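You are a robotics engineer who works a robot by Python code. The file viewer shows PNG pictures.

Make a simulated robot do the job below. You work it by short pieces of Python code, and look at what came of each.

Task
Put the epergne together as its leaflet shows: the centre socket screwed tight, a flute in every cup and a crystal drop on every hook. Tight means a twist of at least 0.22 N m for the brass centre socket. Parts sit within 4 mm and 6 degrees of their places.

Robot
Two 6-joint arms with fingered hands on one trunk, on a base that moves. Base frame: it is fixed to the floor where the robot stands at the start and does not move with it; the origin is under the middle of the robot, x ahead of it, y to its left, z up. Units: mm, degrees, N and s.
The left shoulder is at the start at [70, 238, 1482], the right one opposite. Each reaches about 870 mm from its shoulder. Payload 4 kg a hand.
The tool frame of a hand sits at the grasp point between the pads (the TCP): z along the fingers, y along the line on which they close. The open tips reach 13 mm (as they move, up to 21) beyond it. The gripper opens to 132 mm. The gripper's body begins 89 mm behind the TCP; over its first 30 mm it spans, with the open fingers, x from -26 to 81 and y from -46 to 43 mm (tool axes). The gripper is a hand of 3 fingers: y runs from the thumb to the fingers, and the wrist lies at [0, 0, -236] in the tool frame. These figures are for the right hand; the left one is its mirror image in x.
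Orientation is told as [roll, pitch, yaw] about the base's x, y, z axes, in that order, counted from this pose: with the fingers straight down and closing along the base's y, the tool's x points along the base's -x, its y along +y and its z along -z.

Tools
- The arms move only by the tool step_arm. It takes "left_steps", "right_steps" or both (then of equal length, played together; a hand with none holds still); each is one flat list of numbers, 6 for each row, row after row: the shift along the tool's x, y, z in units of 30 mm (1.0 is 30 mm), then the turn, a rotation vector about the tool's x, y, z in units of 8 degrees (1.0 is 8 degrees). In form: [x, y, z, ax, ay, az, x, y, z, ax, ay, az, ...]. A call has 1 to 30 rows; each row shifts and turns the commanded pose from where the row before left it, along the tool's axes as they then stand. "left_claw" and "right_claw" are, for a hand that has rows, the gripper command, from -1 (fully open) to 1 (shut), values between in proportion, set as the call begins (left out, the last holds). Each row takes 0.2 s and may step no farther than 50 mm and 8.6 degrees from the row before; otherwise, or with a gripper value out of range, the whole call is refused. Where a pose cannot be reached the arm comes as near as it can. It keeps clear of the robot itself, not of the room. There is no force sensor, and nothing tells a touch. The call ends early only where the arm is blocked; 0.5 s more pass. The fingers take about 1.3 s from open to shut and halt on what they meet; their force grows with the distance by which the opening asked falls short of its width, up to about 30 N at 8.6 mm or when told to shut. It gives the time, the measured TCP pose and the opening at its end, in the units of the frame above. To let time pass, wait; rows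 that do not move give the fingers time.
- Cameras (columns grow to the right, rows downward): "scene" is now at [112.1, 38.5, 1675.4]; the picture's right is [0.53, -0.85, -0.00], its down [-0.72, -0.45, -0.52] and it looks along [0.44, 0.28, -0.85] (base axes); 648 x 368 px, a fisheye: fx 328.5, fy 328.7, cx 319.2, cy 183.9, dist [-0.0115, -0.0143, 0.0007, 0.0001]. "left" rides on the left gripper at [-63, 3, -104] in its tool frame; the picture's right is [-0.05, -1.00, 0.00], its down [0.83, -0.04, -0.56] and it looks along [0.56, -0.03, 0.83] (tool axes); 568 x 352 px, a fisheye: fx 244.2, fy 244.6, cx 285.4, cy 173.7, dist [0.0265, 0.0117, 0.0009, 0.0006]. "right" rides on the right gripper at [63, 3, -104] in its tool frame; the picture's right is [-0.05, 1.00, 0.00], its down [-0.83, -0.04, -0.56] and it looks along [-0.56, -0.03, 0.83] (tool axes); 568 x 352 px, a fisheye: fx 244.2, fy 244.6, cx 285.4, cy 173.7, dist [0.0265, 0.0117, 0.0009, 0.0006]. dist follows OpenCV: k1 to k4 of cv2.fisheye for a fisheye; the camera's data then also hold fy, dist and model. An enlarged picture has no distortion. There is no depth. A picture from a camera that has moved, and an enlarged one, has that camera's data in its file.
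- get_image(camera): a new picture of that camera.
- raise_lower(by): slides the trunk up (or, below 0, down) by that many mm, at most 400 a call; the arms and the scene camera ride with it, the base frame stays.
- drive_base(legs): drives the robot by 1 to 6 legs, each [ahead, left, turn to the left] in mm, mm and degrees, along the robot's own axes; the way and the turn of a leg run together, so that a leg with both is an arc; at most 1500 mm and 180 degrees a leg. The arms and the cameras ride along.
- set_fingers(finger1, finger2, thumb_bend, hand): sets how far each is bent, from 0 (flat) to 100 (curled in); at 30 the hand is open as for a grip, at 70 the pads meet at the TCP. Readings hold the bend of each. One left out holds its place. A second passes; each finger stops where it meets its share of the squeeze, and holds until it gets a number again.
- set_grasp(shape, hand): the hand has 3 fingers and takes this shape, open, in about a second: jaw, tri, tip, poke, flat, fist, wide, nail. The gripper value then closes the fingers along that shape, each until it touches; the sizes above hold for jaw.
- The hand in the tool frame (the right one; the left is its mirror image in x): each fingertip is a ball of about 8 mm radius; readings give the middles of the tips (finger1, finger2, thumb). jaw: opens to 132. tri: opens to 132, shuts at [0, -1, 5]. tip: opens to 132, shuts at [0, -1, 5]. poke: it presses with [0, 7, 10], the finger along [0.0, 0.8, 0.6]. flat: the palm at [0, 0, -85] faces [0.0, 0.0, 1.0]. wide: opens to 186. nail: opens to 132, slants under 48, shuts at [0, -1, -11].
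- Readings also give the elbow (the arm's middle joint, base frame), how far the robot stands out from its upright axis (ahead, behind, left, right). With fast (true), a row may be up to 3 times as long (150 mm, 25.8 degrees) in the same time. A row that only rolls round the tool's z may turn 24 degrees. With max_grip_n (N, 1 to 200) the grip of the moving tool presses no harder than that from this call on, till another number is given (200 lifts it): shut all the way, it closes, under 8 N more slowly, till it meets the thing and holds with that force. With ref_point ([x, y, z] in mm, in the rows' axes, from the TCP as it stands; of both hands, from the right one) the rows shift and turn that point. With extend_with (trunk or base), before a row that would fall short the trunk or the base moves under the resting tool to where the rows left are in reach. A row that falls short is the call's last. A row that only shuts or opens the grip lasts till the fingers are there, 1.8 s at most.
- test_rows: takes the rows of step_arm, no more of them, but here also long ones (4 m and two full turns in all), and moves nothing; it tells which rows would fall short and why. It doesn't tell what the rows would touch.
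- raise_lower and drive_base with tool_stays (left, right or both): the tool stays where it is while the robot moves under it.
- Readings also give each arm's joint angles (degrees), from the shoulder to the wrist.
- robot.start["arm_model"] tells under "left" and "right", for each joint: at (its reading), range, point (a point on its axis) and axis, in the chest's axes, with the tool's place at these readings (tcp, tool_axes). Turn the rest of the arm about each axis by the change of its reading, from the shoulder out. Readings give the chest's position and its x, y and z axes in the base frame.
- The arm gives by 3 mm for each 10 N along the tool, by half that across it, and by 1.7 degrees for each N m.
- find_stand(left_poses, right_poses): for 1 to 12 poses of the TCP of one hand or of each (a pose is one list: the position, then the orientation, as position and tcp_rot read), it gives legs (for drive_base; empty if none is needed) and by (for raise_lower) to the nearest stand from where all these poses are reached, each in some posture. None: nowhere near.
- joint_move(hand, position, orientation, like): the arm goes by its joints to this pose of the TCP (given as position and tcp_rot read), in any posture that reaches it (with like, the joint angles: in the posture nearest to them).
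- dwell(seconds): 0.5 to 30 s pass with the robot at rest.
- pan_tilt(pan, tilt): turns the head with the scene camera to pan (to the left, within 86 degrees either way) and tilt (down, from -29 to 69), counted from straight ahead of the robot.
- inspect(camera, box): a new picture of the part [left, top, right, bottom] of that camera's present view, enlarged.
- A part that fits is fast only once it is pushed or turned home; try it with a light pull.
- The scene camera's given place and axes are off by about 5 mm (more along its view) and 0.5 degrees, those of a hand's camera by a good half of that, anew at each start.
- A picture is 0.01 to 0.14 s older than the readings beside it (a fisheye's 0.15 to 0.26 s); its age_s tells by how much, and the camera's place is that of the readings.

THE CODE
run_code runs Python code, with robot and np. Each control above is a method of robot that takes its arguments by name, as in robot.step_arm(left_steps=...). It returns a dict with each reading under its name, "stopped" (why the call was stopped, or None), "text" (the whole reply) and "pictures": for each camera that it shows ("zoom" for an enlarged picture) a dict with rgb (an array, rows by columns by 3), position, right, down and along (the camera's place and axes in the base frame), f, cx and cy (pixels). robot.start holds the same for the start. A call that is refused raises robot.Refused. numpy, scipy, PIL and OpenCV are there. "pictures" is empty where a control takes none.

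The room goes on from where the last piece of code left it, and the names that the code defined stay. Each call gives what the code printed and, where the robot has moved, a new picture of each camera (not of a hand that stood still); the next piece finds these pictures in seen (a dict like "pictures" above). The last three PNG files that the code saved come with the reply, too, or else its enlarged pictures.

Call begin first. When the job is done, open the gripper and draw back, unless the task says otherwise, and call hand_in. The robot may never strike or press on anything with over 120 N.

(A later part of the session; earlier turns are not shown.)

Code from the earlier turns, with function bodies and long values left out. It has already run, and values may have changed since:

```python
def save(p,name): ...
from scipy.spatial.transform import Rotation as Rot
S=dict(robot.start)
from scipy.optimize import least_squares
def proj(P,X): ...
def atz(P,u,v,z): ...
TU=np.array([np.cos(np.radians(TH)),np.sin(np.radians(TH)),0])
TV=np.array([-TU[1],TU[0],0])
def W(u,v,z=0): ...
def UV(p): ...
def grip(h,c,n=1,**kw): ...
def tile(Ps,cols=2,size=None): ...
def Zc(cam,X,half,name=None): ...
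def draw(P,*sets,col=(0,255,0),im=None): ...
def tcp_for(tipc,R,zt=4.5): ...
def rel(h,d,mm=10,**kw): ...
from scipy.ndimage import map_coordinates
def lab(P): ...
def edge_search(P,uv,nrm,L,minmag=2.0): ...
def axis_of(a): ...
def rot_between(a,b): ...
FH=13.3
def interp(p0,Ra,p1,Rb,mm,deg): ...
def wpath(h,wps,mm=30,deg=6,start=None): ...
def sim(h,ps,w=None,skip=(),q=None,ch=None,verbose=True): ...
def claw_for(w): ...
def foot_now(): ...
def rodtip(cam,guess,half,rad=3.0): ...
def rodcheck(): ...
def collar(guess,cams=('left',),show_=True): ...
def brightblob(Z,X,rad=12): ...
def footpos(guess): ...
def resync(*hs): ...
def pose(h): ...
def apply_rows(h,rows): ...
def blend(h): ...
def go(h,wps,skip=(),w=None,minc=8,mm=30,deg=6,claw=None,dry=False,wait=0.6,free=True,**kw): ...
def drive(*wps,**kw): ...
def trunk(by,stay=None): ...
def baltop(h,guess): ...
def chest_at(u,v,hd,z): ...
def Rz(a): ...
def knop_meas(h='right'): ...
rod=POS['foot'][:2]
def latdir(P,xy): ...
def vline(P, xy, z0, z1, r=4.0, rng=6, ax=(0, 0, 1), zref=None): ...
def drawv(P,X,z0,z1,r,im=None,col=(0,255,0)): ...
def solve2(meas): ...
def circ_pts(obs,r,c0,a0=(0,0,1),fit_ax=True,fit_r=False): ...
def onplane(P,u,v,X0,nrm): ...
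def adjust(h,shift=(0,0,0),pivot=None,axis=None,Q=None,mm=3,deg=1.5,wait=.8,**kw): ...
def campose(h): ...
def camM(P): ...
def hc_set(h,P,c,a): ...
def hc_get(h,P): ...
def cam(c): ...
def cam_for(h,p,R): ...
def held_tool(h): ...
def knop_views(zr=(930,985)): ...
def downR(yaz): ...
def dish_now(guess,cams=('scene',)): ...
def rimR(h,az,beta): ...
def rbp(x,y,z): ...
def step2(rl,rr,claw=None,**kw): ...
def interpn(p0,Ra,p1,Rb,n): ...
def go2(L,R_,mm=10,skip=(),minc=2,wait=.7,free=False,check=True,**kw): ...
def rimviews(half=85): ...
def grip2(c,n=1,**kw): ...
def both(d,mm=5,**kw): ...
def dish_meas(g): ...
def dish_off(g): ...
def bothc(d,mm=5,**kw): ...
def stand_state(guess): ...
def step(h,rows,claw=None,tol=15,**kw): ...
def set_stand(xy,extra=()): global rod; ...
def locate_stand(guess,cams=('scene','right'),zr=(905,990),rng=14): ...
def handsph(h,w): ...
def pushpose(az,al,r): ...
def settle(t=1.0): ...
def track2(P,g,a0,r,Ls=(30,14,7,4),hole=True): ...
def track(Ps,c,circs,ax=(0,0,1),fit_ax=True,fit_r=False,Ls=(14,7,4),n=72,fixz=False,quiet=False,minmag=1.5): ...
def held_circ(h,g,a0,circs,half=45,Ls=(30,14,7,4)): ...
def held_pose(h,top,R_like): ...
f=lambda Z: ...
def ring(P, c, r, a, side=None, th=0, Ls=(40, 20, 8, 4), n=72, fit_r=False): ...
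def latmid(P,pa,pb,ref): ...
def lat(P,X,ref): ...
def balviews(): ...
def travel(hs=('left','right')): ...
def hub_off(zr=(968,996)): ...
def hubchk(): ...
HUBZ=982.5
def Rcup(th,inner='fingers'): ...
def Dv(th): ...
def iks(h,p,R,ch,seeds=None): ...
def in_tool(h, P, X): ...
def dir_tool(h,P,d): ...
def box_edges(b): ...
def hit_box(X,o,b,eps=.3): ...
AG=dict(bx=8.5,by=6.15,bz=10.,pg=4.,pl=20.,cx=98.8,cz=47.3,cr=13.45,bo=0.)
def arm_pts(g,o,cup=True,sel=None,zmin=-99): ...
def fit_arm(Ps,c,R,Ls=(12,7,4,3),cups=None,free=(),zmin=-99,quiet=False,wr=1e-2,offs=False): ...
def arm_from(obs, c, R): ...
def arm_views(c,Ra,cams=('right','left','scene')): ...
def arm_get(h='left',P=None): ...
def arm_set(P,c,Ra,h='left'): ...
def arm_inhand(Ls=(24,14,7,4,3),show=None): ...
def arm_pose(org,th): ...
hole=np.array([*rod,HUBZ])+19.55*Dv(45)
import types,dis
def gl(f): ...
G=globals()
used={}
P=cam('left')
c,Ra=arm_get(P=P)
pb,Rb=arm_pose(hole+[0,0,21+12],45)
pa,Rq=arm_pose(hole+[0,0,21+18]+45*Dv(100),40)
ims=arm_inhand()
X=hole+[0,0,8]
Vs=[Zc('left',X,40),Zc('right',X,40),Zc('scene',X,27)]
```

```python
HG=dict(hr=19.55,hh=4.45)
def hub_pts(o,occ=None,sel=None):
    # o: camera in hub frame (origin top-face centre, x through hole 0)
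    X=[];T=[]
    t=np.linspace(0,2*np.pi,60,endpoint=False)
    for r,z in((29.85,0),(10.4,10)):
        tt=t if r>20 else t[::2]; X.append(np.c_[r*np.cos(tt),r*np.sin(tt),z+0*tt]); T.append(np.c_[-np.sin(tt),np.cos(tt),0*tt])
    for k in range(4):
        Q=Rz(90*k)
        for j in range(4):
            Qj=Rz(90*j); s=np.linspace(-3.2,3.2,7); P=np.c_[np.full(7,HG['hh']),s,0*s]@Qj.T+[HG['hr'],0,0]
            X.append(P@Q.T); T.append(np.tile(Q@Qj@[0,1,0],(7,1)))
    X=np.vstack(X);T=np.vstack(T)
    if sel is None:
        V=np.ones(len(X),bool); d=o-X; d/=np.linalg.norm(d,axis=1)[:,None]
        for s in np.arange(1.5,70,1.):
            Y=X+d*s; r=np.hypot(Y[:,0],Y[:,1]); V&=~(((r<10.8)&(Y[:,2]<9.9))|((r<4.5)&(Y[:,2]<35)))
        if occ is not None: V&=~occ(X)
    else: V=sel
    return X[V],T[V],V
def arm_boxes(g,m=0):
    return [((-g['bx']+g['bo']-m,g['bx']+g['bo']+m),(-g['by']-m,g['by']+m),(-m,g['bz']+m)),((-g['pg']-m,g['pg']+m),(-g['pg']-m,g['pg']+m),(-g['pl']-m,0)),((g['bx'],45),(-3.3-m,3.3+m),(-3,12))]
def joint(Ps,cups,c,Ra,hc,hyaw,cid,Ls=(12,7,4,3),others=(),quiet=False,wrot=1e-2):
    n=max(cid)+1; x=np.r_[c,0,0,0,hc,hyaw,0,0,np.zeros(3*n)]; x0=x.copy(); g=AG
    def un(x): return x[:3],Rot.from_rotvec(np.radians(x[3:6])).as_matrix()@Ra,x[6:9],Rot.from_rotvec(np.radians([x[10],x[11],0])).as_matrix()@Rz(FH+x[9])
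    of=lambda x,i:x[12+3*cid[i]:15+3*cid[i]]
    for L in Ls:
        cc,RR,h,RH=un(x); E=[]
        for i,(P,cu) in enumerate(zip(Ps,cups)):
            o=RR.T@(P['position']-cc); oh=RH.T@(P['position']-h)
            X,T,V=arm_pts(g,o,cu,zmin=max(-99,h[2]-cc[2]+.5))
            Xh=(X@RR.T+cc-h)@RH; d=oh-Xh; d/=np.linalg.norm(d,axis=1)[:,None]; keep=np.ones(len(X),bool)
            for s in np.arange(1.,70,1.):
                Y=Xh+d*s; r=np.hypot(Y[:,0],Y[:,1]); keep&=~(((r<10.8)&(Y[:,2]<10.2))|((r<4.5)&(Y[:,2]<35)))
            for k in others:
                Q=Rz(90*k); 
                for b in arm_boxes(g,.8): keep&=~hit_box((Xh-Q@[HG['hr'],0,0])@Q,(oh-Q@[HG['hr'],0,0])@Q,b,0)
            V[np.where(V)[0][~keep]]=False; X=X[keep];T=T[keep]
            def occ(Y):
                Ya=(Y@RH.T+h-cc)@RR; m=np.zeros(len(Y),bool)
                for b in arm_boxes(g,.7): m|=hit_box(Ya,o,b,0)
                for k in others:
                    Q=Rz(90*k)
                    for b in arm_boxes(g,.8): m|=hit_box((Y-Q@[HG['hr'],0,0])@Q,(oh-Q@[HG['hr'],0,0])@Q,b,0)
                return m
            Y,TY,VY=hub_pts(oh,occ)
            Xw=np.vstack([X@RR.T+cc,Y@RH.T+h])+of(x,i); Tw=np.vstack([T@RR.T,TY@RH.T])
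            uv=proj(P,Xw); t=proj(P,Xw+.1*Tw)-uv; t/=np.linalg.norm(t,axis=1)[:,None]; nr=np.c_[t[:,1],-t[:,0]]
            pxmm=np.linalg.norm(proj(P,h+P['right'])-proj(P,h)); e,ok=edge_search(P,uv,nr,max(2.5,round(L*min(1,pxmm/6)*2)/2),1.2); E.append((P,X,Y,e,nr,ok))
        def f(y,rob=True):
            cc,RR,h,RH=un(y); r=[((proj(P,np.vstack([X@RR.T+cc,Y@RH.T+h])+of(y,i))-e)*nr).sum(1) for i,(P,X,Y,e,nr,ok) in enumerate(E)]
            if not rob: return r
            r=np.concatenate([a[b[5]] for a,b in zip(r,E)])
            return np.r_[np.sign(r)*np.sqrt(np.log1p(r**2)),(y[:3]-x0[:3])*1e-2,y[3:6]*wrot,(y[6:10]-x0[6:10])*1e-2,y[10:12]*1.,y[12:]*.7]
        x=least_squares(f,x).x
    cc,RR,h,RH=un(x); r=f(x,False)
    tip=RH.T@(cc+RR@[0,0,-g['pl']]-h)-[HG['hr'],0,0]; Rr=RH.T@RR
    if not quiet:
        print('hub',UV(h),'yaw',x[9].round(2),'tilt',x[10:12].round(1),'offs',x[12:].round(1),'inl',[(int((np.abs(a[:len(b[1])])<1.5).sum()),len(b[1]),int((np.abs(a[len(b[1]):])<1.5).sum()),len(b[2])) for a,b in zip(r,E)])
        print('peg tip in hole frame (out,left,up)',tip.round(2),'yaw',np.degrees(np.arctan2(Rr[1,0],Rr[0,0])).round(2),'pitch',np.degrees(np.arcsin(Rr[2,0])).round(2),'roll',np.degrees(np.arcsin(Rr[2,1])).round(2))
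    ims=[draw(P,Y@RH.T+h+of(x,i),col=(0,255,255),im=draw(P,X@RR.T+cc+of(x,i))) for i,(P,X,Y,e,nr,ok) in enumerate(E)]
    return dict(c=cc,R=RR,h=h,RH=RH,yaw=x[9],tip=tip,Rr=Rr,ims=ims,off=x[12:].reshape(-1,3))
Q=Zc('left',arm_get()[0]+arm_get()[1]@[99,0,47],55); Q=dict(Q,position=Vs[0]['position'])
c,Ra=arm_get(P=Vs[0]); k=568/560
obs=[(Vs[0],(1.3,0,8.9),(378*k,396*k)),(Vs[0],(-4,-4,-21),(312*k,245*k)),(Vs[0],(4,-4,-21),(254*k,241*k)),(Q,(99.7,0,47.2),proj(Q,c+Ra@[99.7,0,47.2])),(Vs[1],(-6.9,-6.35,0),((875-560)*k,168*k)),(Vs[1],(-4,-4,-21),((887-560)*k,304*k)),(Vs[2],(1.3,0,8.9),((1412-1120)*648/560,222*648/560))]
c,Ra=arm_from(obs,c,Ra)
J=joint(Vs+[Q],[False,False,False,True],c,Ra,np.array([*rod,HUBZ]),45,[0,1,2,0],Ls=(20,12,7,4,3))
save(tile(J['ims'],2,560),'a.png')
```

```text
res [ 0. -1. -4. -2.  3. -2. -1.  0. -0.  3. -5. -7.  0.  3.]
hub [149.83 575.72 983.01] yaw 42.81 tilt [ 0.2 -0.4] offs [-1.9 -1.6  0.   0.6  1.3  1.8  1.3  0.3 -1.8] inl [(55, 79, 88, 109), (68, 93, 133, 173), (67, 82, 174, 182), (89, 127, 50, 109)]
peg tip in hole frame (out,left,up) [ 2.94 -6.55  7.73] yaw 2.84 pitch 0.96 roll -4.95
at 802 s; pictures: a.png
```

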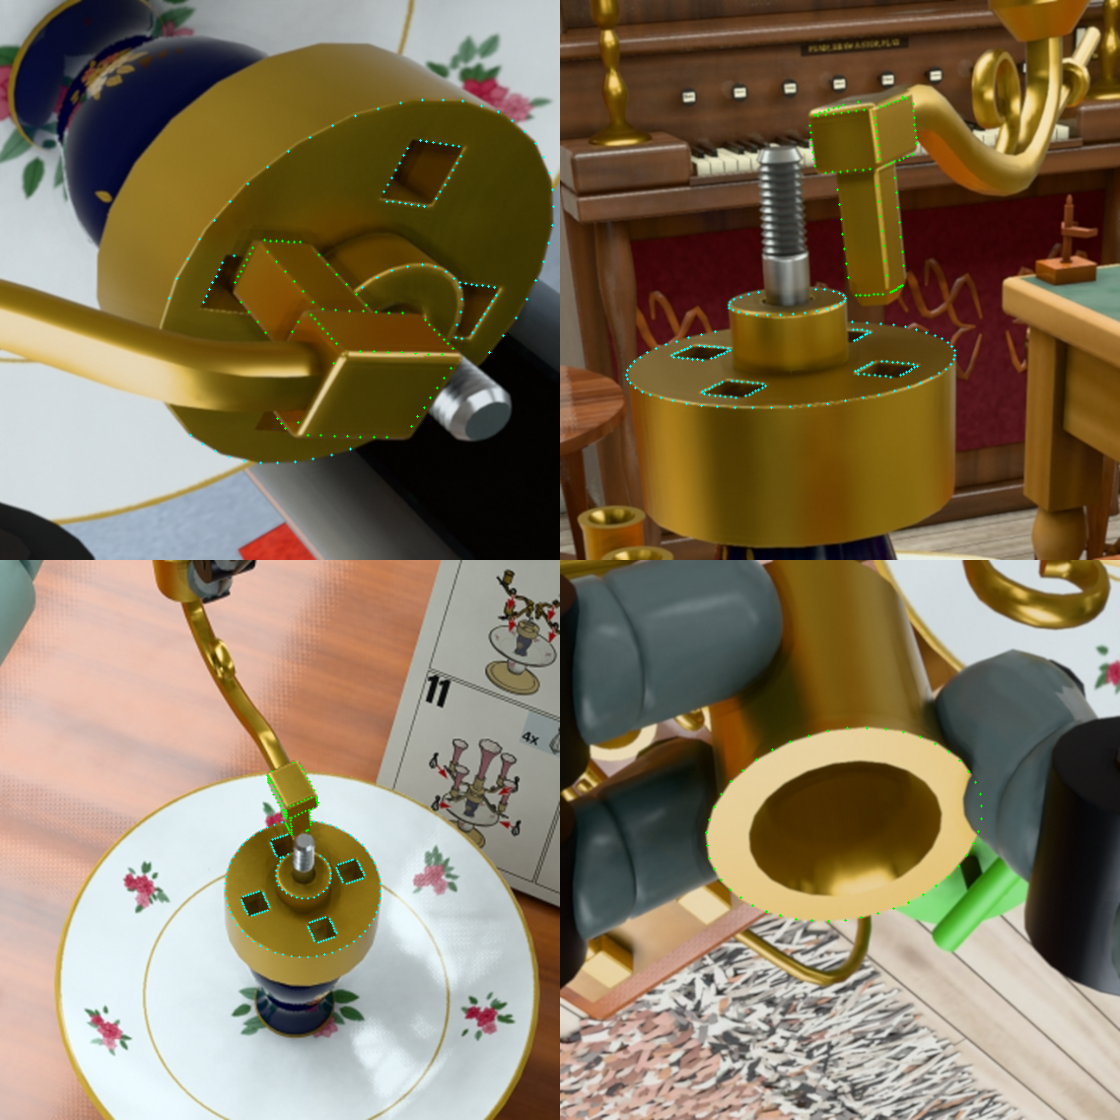

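```python
HUB=dict(h=J['h'],yaw=J['yaw'],others=())
arm_set(Vs[0],J['c']+J['off'][0],J['R'])
def arm_meas(Ls=(20,12,7,4,3),cams=('left','right','scene')):
    X=HUB['h']+19.55*Dv(HUB['yaw'])+[0,0,6]
    Vs=[Zc(k,X,27 if k=='scene' else 40) for k in cams]; c,Ra=arm_get(P=Vs[0])
    Q=Zc('left',c+Ra@[99,0,47],55); Q=dict(Q,position=Vs[0]['position'])
    J=joint(Vs+[Q],[False]*len(cams)+[True],c,Ra,HUB['h'],HUB['yaw'],list(range(len(cams)))+[0],Ls=Ls,others=HUB['others'])
    c1=J['c']+J['off'][0]; print('  in-hand change',(Ra.T@(c1-c)).round(2),np.degrees(Rot.from_matrix(Ra.T@J['R']).as_rotvec()).round(2),'t',S['clock'],'w',S['left_width'])
    J['Vs']=Vs; J['Q']=Q; save(tile(J['ims'],2,500),'a.png'); return J
def arm_accept(J):
    arm_set(J['Vs'][0],J['c']+J['off'][0],J['R']); HUB.update(h=J['h'],yaw=J['yaw'])
def arm_corr(J,z=None,rot=True,xy=(0,0),pitch=0,wait=.6,mm=3):
    tipw=J['c']+J['R']@[0,0,-AG['pl']]; t=J['tip']; d=J['RH']@np.array([xy[0]-t[0],xy[1]-t[1],0 if z is None else z-t[2]])
    Q=J['RH']@Rot.from_euler('y',-pitch,degrees=True).as_matrix()@J['R'].T if rot else np.eye(3)
    c,Ra=arm_get(); adjust('left',shift=d,pivot=c+Ra@[0,0,-AG['pl']],Q=Q,mm=mm*2,deg=2,wait=wait)
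arm_corr(J,z=6)
J=arm_meas()
```

```text
hub [149.53 575.94 983.87] yaw 42.85 tilt [ 0.2 -0.3] offs [-2.1 -0.8  0.5  1.   1.2  0.8  1.1 -0.4 -1.3] inl [(61, 80, 84, 111), (49, 74, 137, 172), (71, 86, 171, 172), (91, 128, 51, 111)]
peg tip in hole frame (out,left,up) [1.58 0.33 3.69] yaw -0.42 pitch 1.49 roll 0.21
  in-hand change [ 0.64  0.58 -1.94] [ 0.45 -1.12 -0.37] t 803.4 w 15.2
at 803 s; pictures: scene, left, a.png
```

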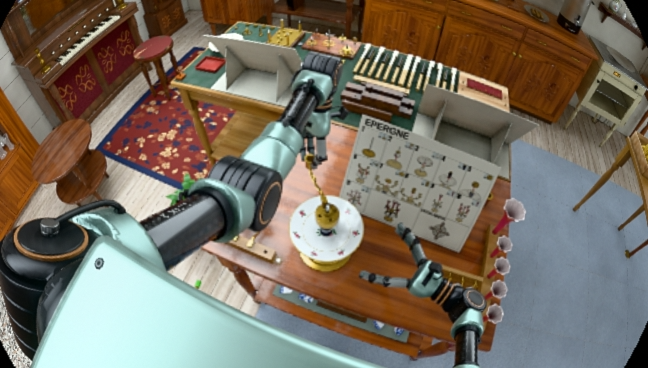

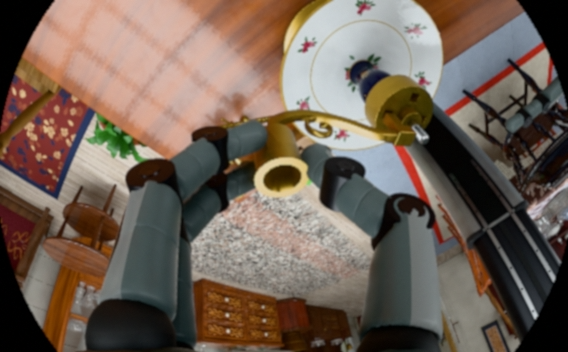

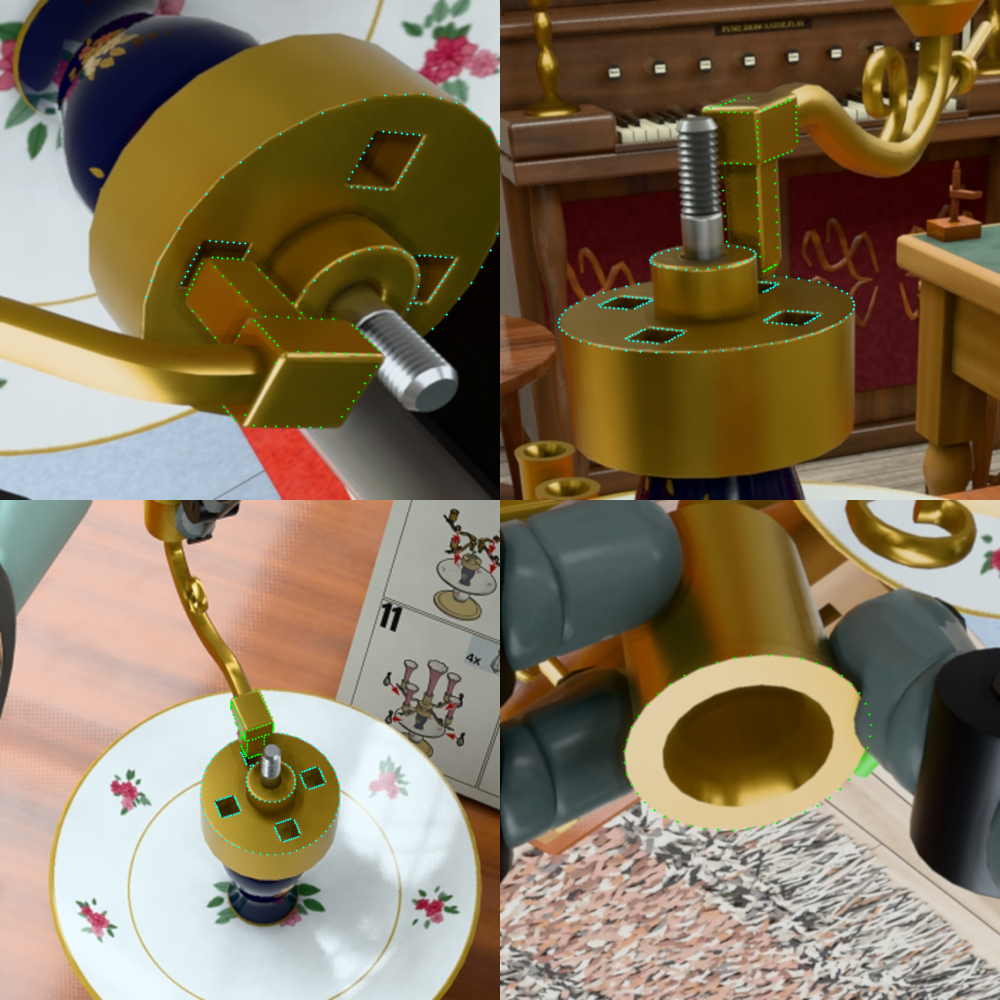

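```python
arm_accept(J); arm_corr(J,z=3.7,xy=(-.5,0),pitch=-.5,wait=0)
rel('left',[0,0,-8],mm=2.7); settle(.5)
J=arm_meas()
```

```text
hub [149.35 575.39 983.48] yaw 42.9 tilt [-0.  -0.2] offs [-2.2 -1.5 -0.3  0.9  1.1  1.4  1.3  0.4 -1.1] inl [(39, 59, 95, 122), (29, 47, 126, 171), (42, 62, 161, 163), (58, 107, 62, 122)]
peg tip in hole frame (out,left,up) [-1.34  4.07 -6.64] yaw 4.92 pitch -1.42 roll 6.2
  in-hand change [-1.03  1.8  -2.88] [5.97 1.19 4.76] t 805.9 w 14.4
at 806 s; pictures: scene, left, a.png
```

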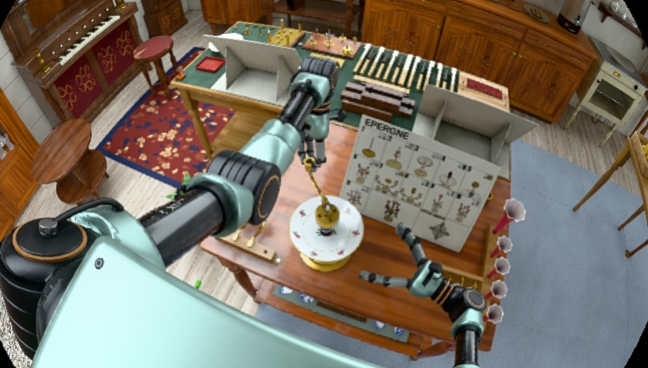

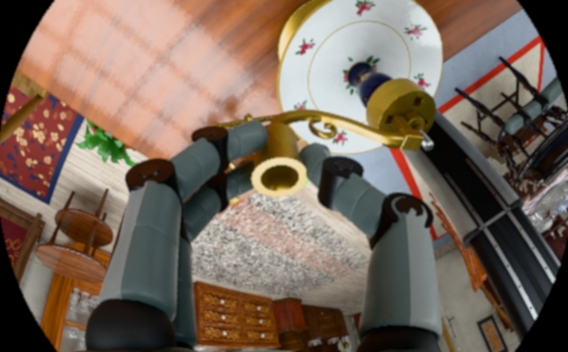

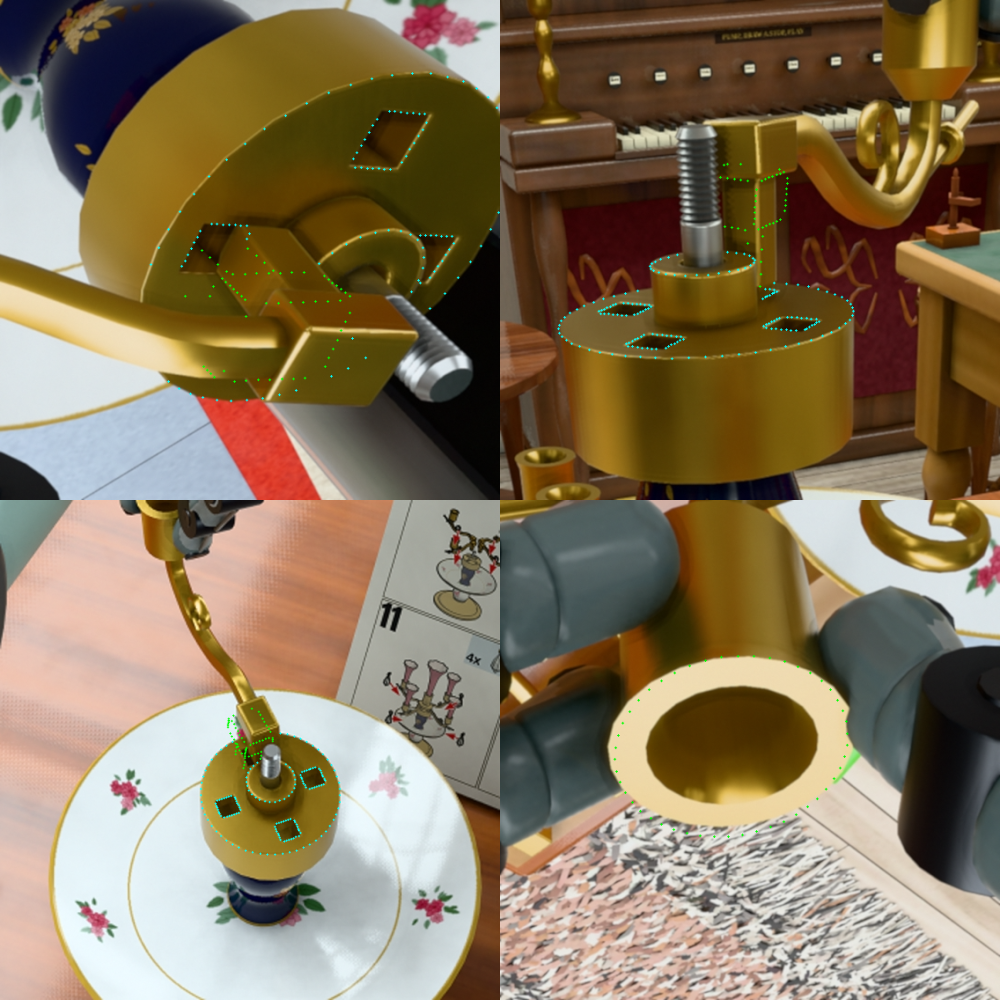

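```python
Vs=J['Vs'];Q=J['Q']; c,Ra=arm_get(P=Vs[0]); k=568/500
obs=[(Vs[0],(1.3,0,8.9),(345*k,366*k)),(Vs[0],(9.5,-6.35,8.9),(311*k,329*k)),(Vs[0],(4,-4,-21),(246*k,226*k)),(Q,(99.7,0,47.2),((732-500)*k,(742-500)*k)),(Vs[1],(-6.9,-6.35,0),((760-500)*k,178*k)),(Vs[2],(1.3,0,8.9),(258*648/500,(715-500)*648/500))]
c,Ra=arm_from(obs,c,Ra)
J2=joint(Vs+[Q],[False,False,False,True],c-J['off'][0],Ra,HUB['h'],HUB['yaw'],[0,1,2,0],Ls=(20,12,7,4,3)); J2['Vs']=Vs; J2['Q']=Q
save(tile(J2['ims'],2,560),'a.png')
```

```text
res [-1.  2.  4. -5. -3. -2. -2.  1. -7. -3.  1.  1.]
hub [149.68 575.76 983.57] yaw 42.75 tilt [ 0.1 -0.4] offs [-1.8 -1.6  0.2  0.7  1.5  1.1  1.1  0.  -1.4] inl [(59, 79, 85, 111), (57, 69, 135, 167), (60, 72, 171, 173), (89, 127, 53, 111)]
peg tip in hole frame (out,left,up) [-3.86 -1.91  2.28] yaw 1.05 pitch -4.79 roll -0.95
at 806 s; pictures: a.png
```

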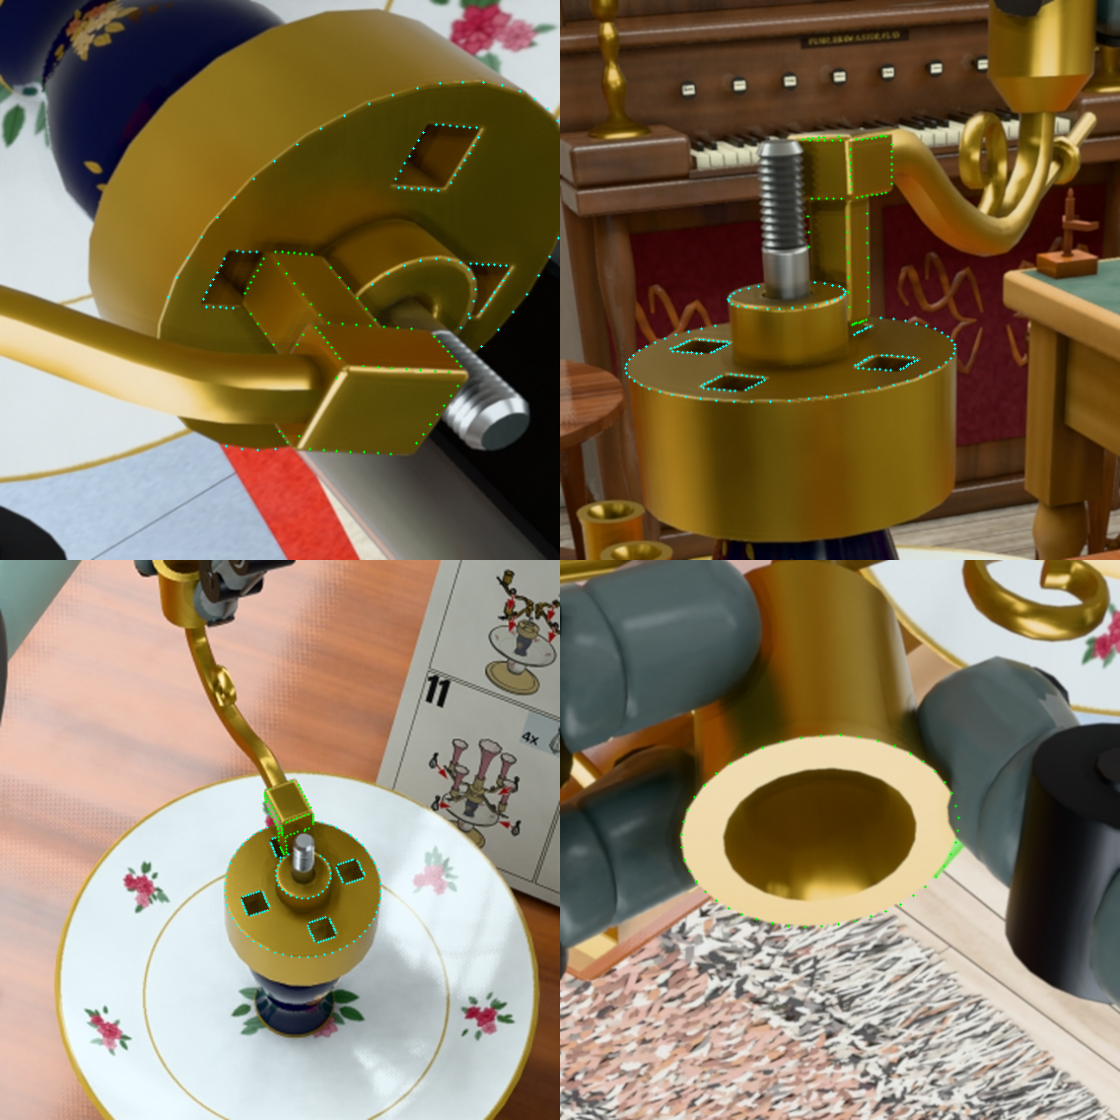

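```python
arm_accept(J2); arm_corr(J2,z=3.3,xy=(-.3,0),pitch=-.5,wait=.6)
J=arm_meas()
```

```text
hub [149.69 575.58 984.01] yaw 42.92 tilt [ 0.2 -0.4] offs [-1.5 -1.1  0.6  0.5  1.1  0.9  0.9  0.1 -1.6] inl [(48, 67, 71, 99), (36, 62, 127, 160), (62, 69, 172, 173), (82, 115, 49, 99)]
peg tip in hole frame (out,left,up) [ 0.21 -0.53  0.13] yaw 0.04 pitch 1.31 roll -0.15
  in-hand change [ 0.84  0.21 -3.59] [-0.25 -1.93 -0.04] t 807.6 w 16.4
at 808 s; pictures: scene, left, a.png
```

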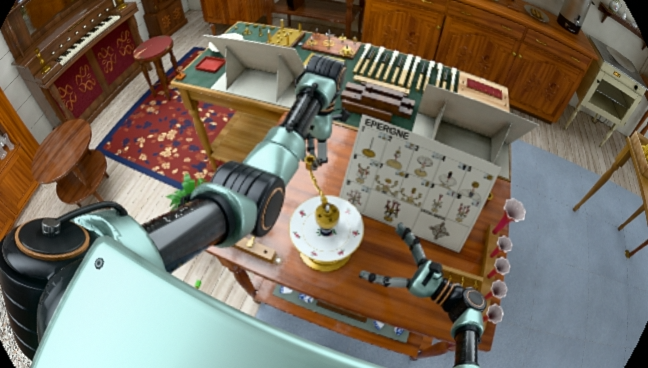

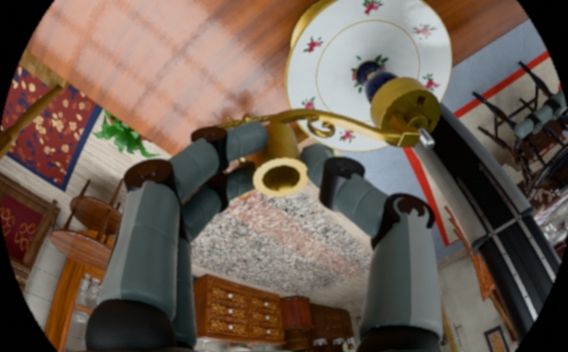

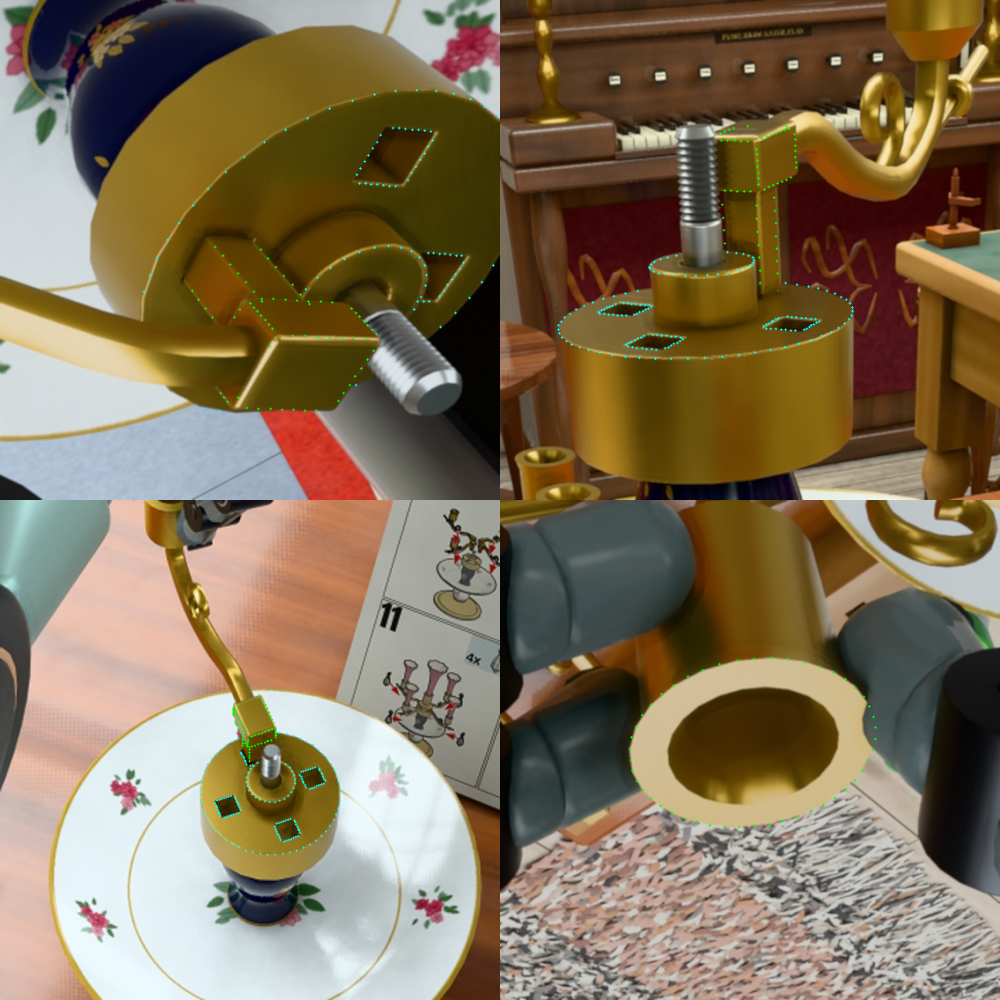

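```python
arm_accept(J); arm_corr(J,z=-1.,xy=(0,0),pitch=0,wait=0)
rel('left',[0,0,-7],mm=1.8); settle(.5)
J=arm_meas()
```

```text
hub [149.69 575.75 983.91] yaw 42.88 tilt [ 0.1 -0.4] offs [-1.4 -0.8  0.2  0.7  1.   0.8  0.7 -0.2 -1.1] inl [(42, 58, 86, 108), (41, 52, 128, 160), (46, 55, 161, 163), (74, 106, 58, 108)]
peg tip in hole frame (out,left,up) [-0.1  -0.15 -7.75] yaw -0.13 pitch 0.08 roll -0.44
  in-hand change [-0.16  0.07 -0.03] [-0.35 -0.06 -0.17] t 810.1 w 16.4
at 810 s; pictures: scene, left, a.png
```

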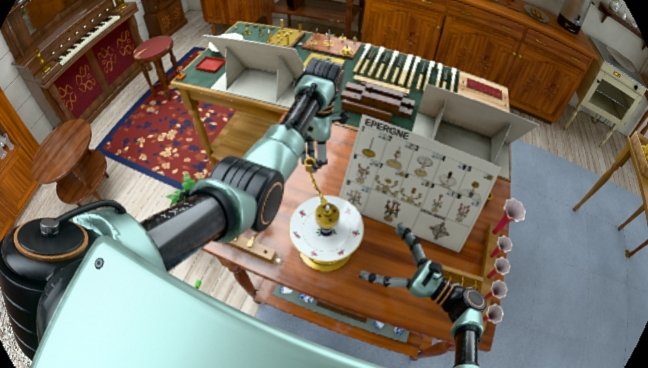

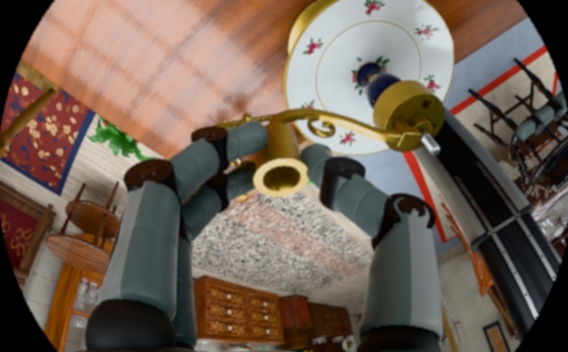

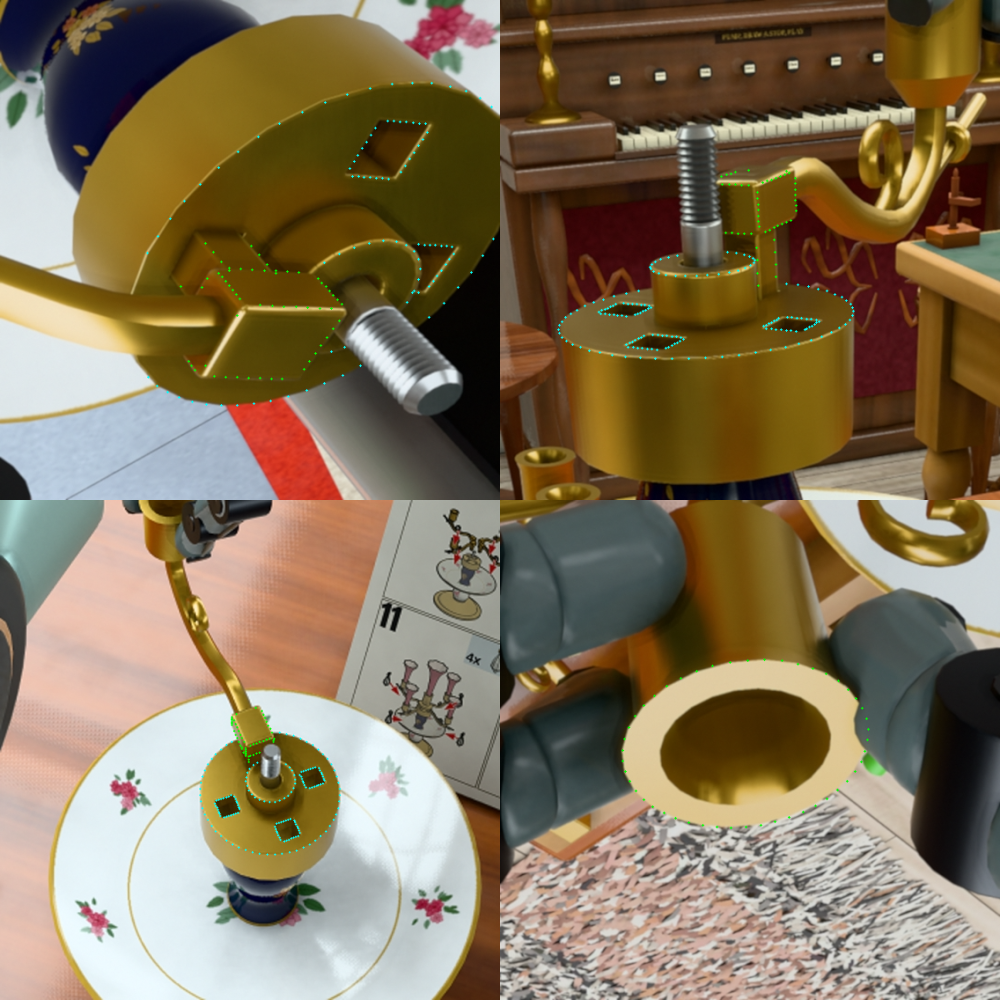

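```python
arm_accept(J); rel('left',[0,0,-7],mm=1.8); settle(.5); J=arm_meas(Ls=(12,7,4,3))
if abs(J['Rr'][2,0])<.03:
    arm_accept(J); rel('left',[0,0,-21.3-J['tip'][2]],mm=1.8); settle(.5); J=arm_meas(Ls=(12,7,4,3))
```

```text
hub [149.99 575.63 983.39] yaw 42.64 tilt [-0.  -0.3] offs [-1.1 -0.9 -0.3  0.4  0.9  1.3  0.7 -0.1 -1. ] inl [(47, 51, 102, 132), (28, 41, 126, 167), (42, 46, 163, 164), (73, 99, 68, 132)]
peg tip in hole frame (out,left,up) [ -0.57   0.59 -13.42] yaw 0.5 pitch -0.97 roll 0.57
  in-hand change [-0.86  0.73  1.41] [1.04 1.15 0.33] t 811.9 w 14.4
hub [149.48 575.28 983.74] yaw 42.79 tilt [-0.  -0.3] offs [-1.5 -0.9 -0.7  0.8  0.6  1.2  0.7  0.2 -0.5] inl [(41, 49, 108, 142), (28, 39, 125, 158), (38, 39, 162, 163), (57, 97, 79, 142)]
peg tip in hole frame (out,left,up) [ -0.67   0.39 -20.32] yaw 0.72 pitch -1.25 roll 0.5
  in-hand change [ 0.28 -0.71  0.79] [-0.12  0.34  0.43] t 813.9 w 14.9
at 814 s; pictures: scene, left, a.png
```

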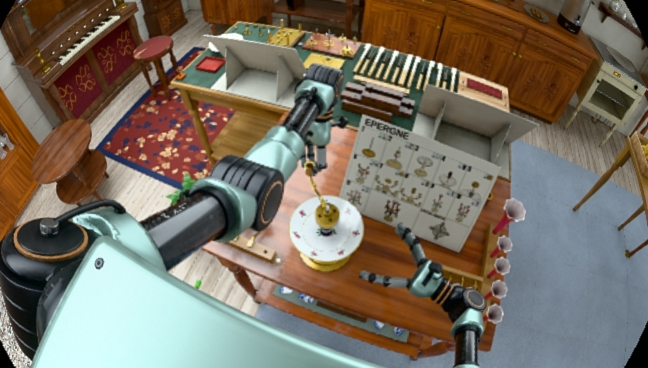

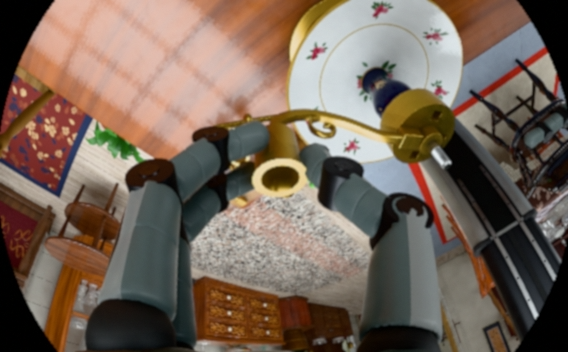

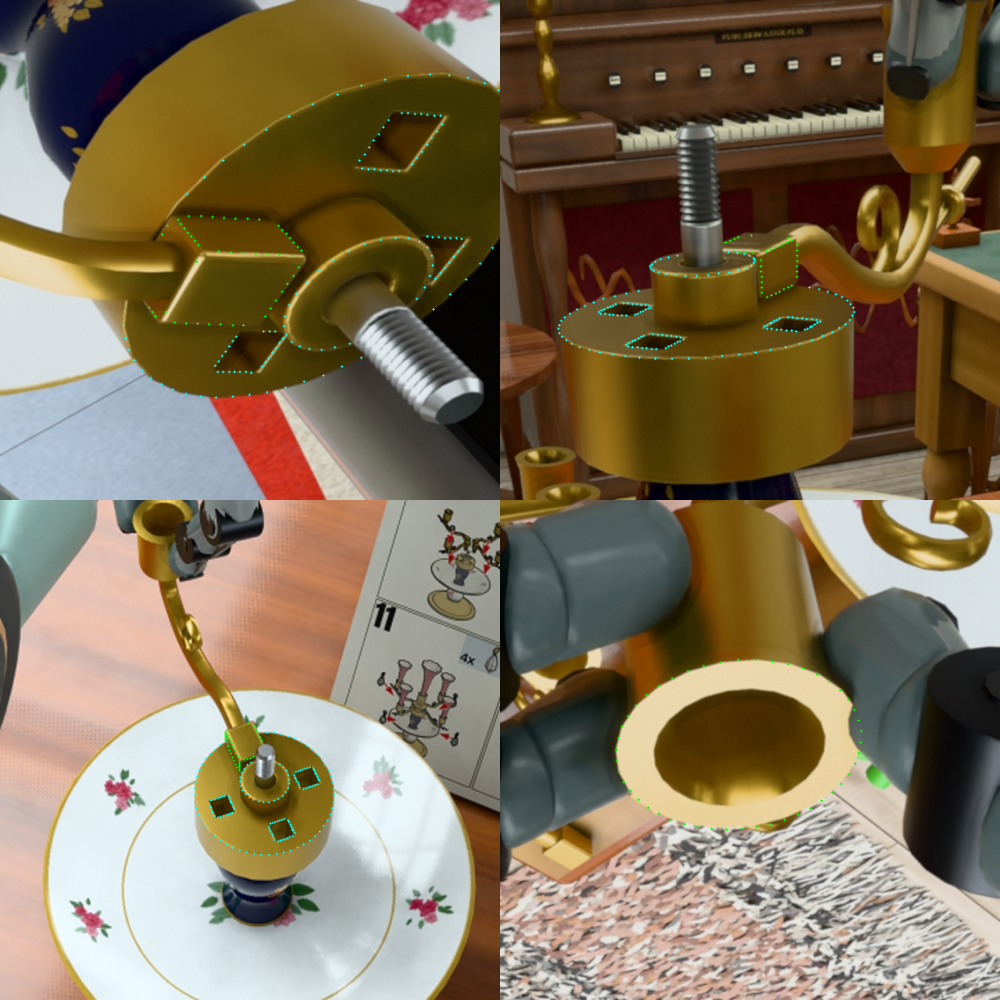

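```python
arm_accept(J)
grip('left',claw_for(28),n=3); grip('left',claw_for(52),n=3); settle(.6)
J=arm_meas()
print(UV(J['c']+J['R']@[99.7,0,47.2]))
```

```text
left width 27.2 bend [62.0, 62.0, 62.0] tips [[-12.0, 22.3, 5.0], [11.5, 22.3, 4.9], [-0.2, -23.8, 5.3]]
left width 52.0 bend [54.0, 54.0, 54.0] tips [[-12.0, 34.5, 5.2], [11.0, 33.4, 5.7], [0.1, -34.9, 4.4]]
hub [150.02 576.14 983.84] yaw 42.89 tilt [-1.7  0.8] offs [-1.8 -1.3 -0.8  0.8  1.2  1.5  1.   0.1 -0.8] inl [(32, 40, 114, 144), (18, 27, 113, 158), (27, 30, 162, 163), (52, 88, 68, 144)]
peg tip in hole frame (out,left,up) [  0.52   0.85 -20.33] yaw 0.71 pitch 1.86 roll 1.61
  in-hand change [ 0.72  0.31 -0.88] [ 1.15 -1.14  0.12] t 817.3 w 52.0
[ 237.07  657.46 1031.04]
at 817 s; pictures: scene, left, a.png
```

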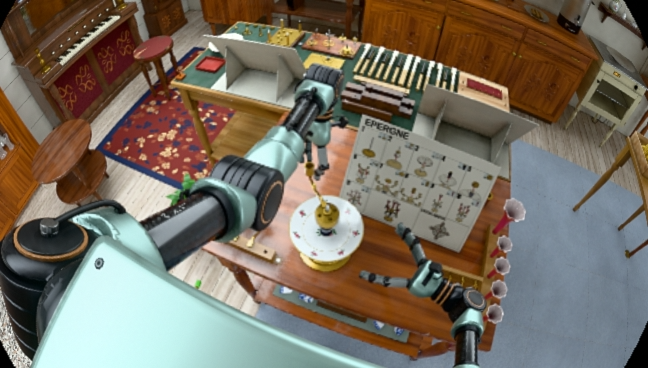

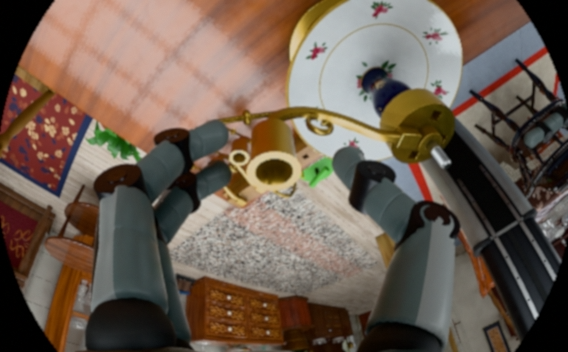

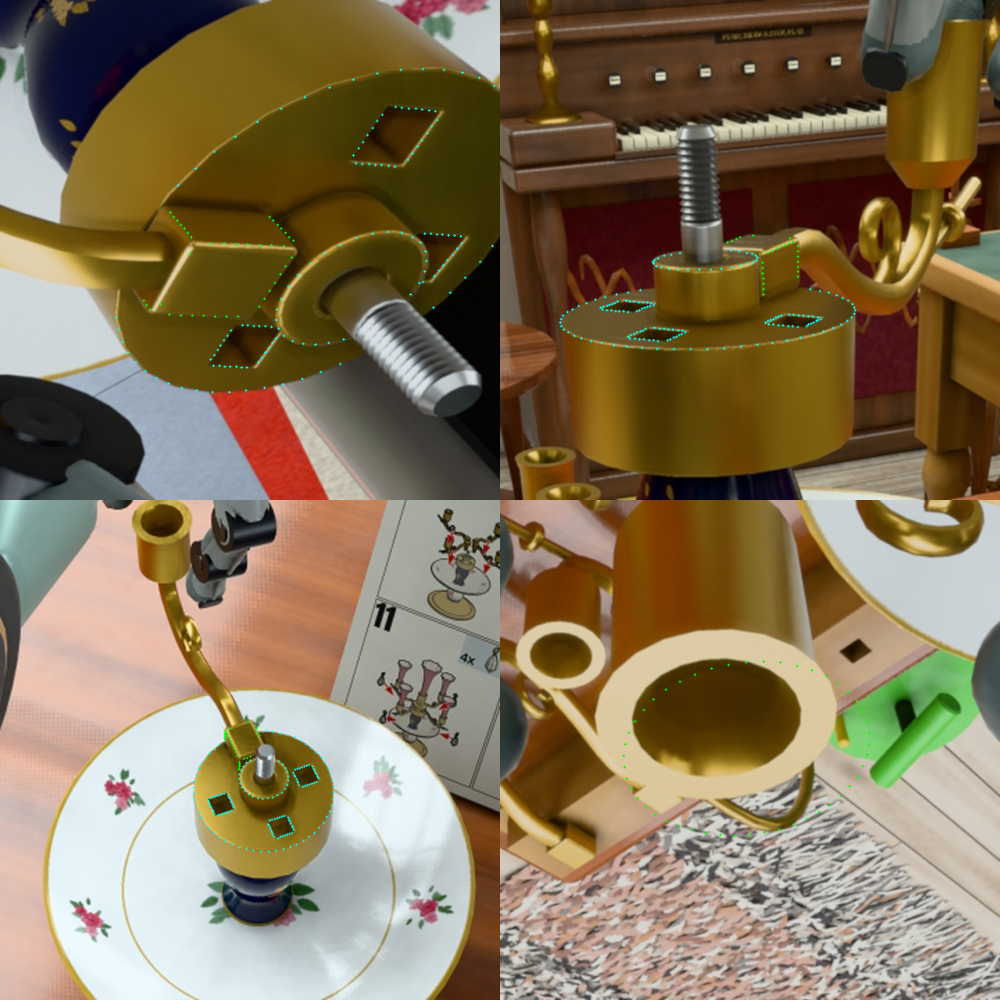

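```python
def cup_find(g,half=55):
    Z=Zc('left',g,half); c,a,im=track([Z],g,[(13.45,0)],fit_ax=False,Ls=(60,40,25,14,7,4),quiet=True); c,a,im=track([Z],c,[(13.45,0),(9.4,0)],Ls=(7,4,3),fit_r=True); return c,a,im[0],Z
p,R=pose('left'); g=atz(J['Q'],716*568/500-568,(713-500)*568/500,1026); print(UV(g))
c,a,im,Z=cup_find(g); d=c[:2]-rod; th0=np.degrees(np.arctan2(d@TV[:2],d@TU[:2])); print(th0,np.linalg.norm(d))
save(im,'a.png')
rel('left',-R[:,2]*35,mm=8)
go('left',[(np.array([*c[:2],1046]),Rcup(th0-90,'thumb'))],deg=7.5,claw=claw_for(40))
c,a,im,Z=cup_find(c); print(in_tool('left',Z,c)); save(im,'b.png')
```

```text
[ 238.91  657.29 1026.  ]
c [ 305.6   609.65 1107.3 ] tilt u,v [1.27 1.55] r [0.21 0.15] inl 40 / 57
12.405447397059053 158.93100852209912
sim left: n=17 ikerr 0.0 dq 7 qend [ 49.  -4.  43.  -3. -93. -74.] j1min -4.0 [(87.0, 'foot', 'tmid'), (88.8, 'hub', 'ttip'), (95.1, 'leaflet', 'ftip')]
left at [ 305.54  608.33 1047.7 ] err [ 0.2 -1.3  1.7] 0.1 w 40.3
c [ 247.28  595.08 1147.05] tilt u,v [-1.21  1.88] r [0.35 0.25] inl 20 / 23
[ -61.17    0.22 -100.15]
at 823 s; pictures: scene, left, a.png, b.png
```

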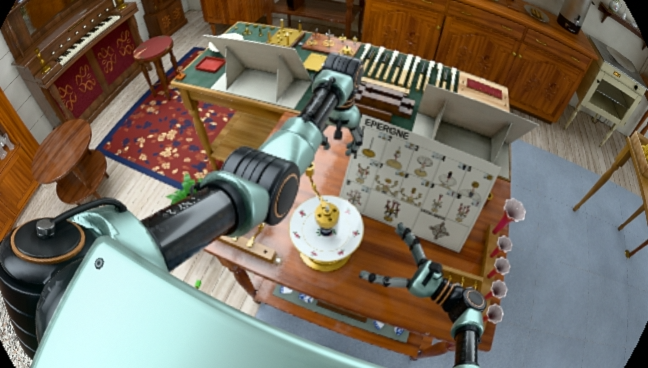

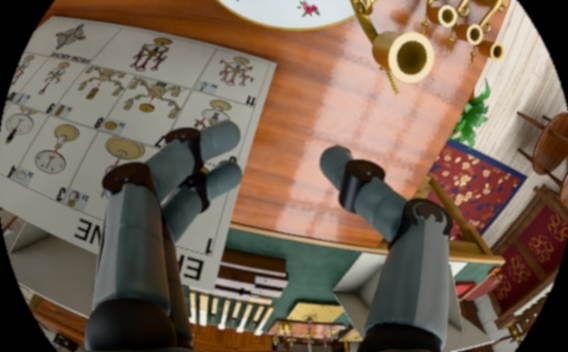

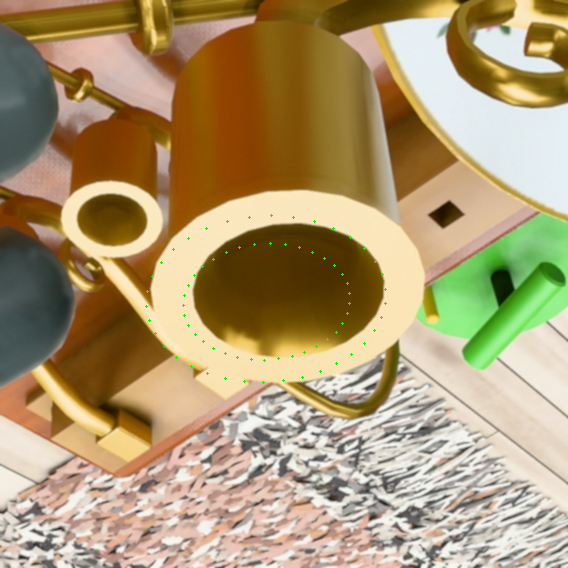

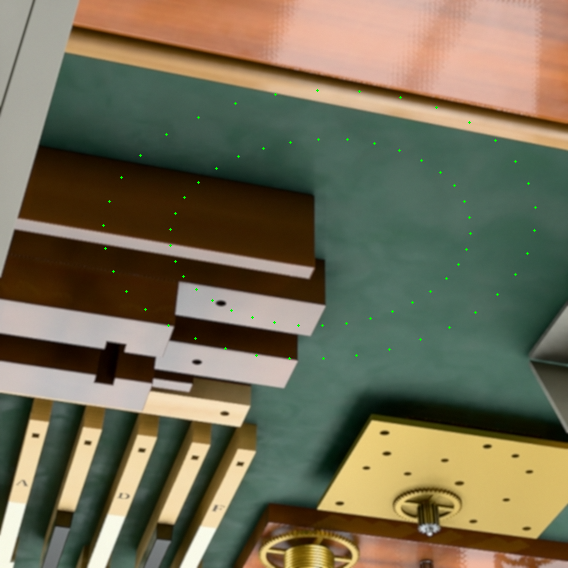

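```python
def cup_find(g,half=55,h='left',rng=8,ro=13.45,ri=9.4):
    g=np.array(g,float); Z=Zc(h,g,half); I=lab(Z); t=np.linspace(0,2*np.pi,60,endpoint=False); U=np.c_[np.cos(t),np.sin(t),0*t]
    def smp(X):
        uv=proj(Z,X); return np.stack([map_coordinates(I[...,k],[uv[...,1],uv[...,0]],order=1,mode='nearest') for k in range(3)],-1)
    o=np.arange(-rng,rng+.1,.5); D=np.array([(a,b,0) for a in o for b in o]); C=(g+D)[:,None,:]
    s=sum(np.sqrt(np.linalg.norm(smp(C+U*(r-.6))-smp(C+U*(r+.6)),axis=-1)).mean(1) for r in (ro,ri))
    c0=g+D[np.argmax(s)]
    c,a,im=track([Z],c0,[(ro,0),(ri,0)],fit_ax=False,Ls=(10,7,4),quiet=True); c,a,im=track([Z],c,[(ro,0),(ri,0)],Ls=(5,3))
    if np.linalg.norm(c-g)>rng*1.6: raise RuntimeError('cup fit far from guess')
    return c,a,im[0],Z
c,a,im,Z=cup_find(W(238.9,657.3,1026),half=40); d=c[:2]-rod; th0=np.degrees(np.arctan2(d@TV[:2],d@TU[:2])); print(th0,np.linalg.norm(d))
save(im,'a.png')
go('left',[(np.array([*c[:2],1048]),Rcup(th0-90,'thumb'))],deg=7.5,mm=20)
c,a,im,Z=cup_find(c); print(in_tool('left',Z,c)); save(im,'b.png')
```

```text
c [ 237.58  660.18 1025.73] tilt u,v [1.23 1.9 ] r [13.45  9.4 ] inl 144 / 144
44.15488189457949 121.54199913257504
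sim left: n=5 ikerr 0.0 dq 6 qend [  33.    1.   73.    1. -105.  -46.] j1min -4.0 [(94.3, 'hub', 'ftip'), (103.5, 'foot', 'ftip'), (107.0, 'leaflet', 'ftip')]
left at [ 236.71  658.4  1048.6 ] err [-0.4 -1.9  0.6] 0.2 w 40.3
c [ 237.17  659.85 1024.92] tilt u,v [1.33 1.8 ] r [13.45  9.4 ] inl 144 / 144
[-0.23 -1.14 22.7 ]
at 825 s; pictures: scene, left, a.png, b.png
```

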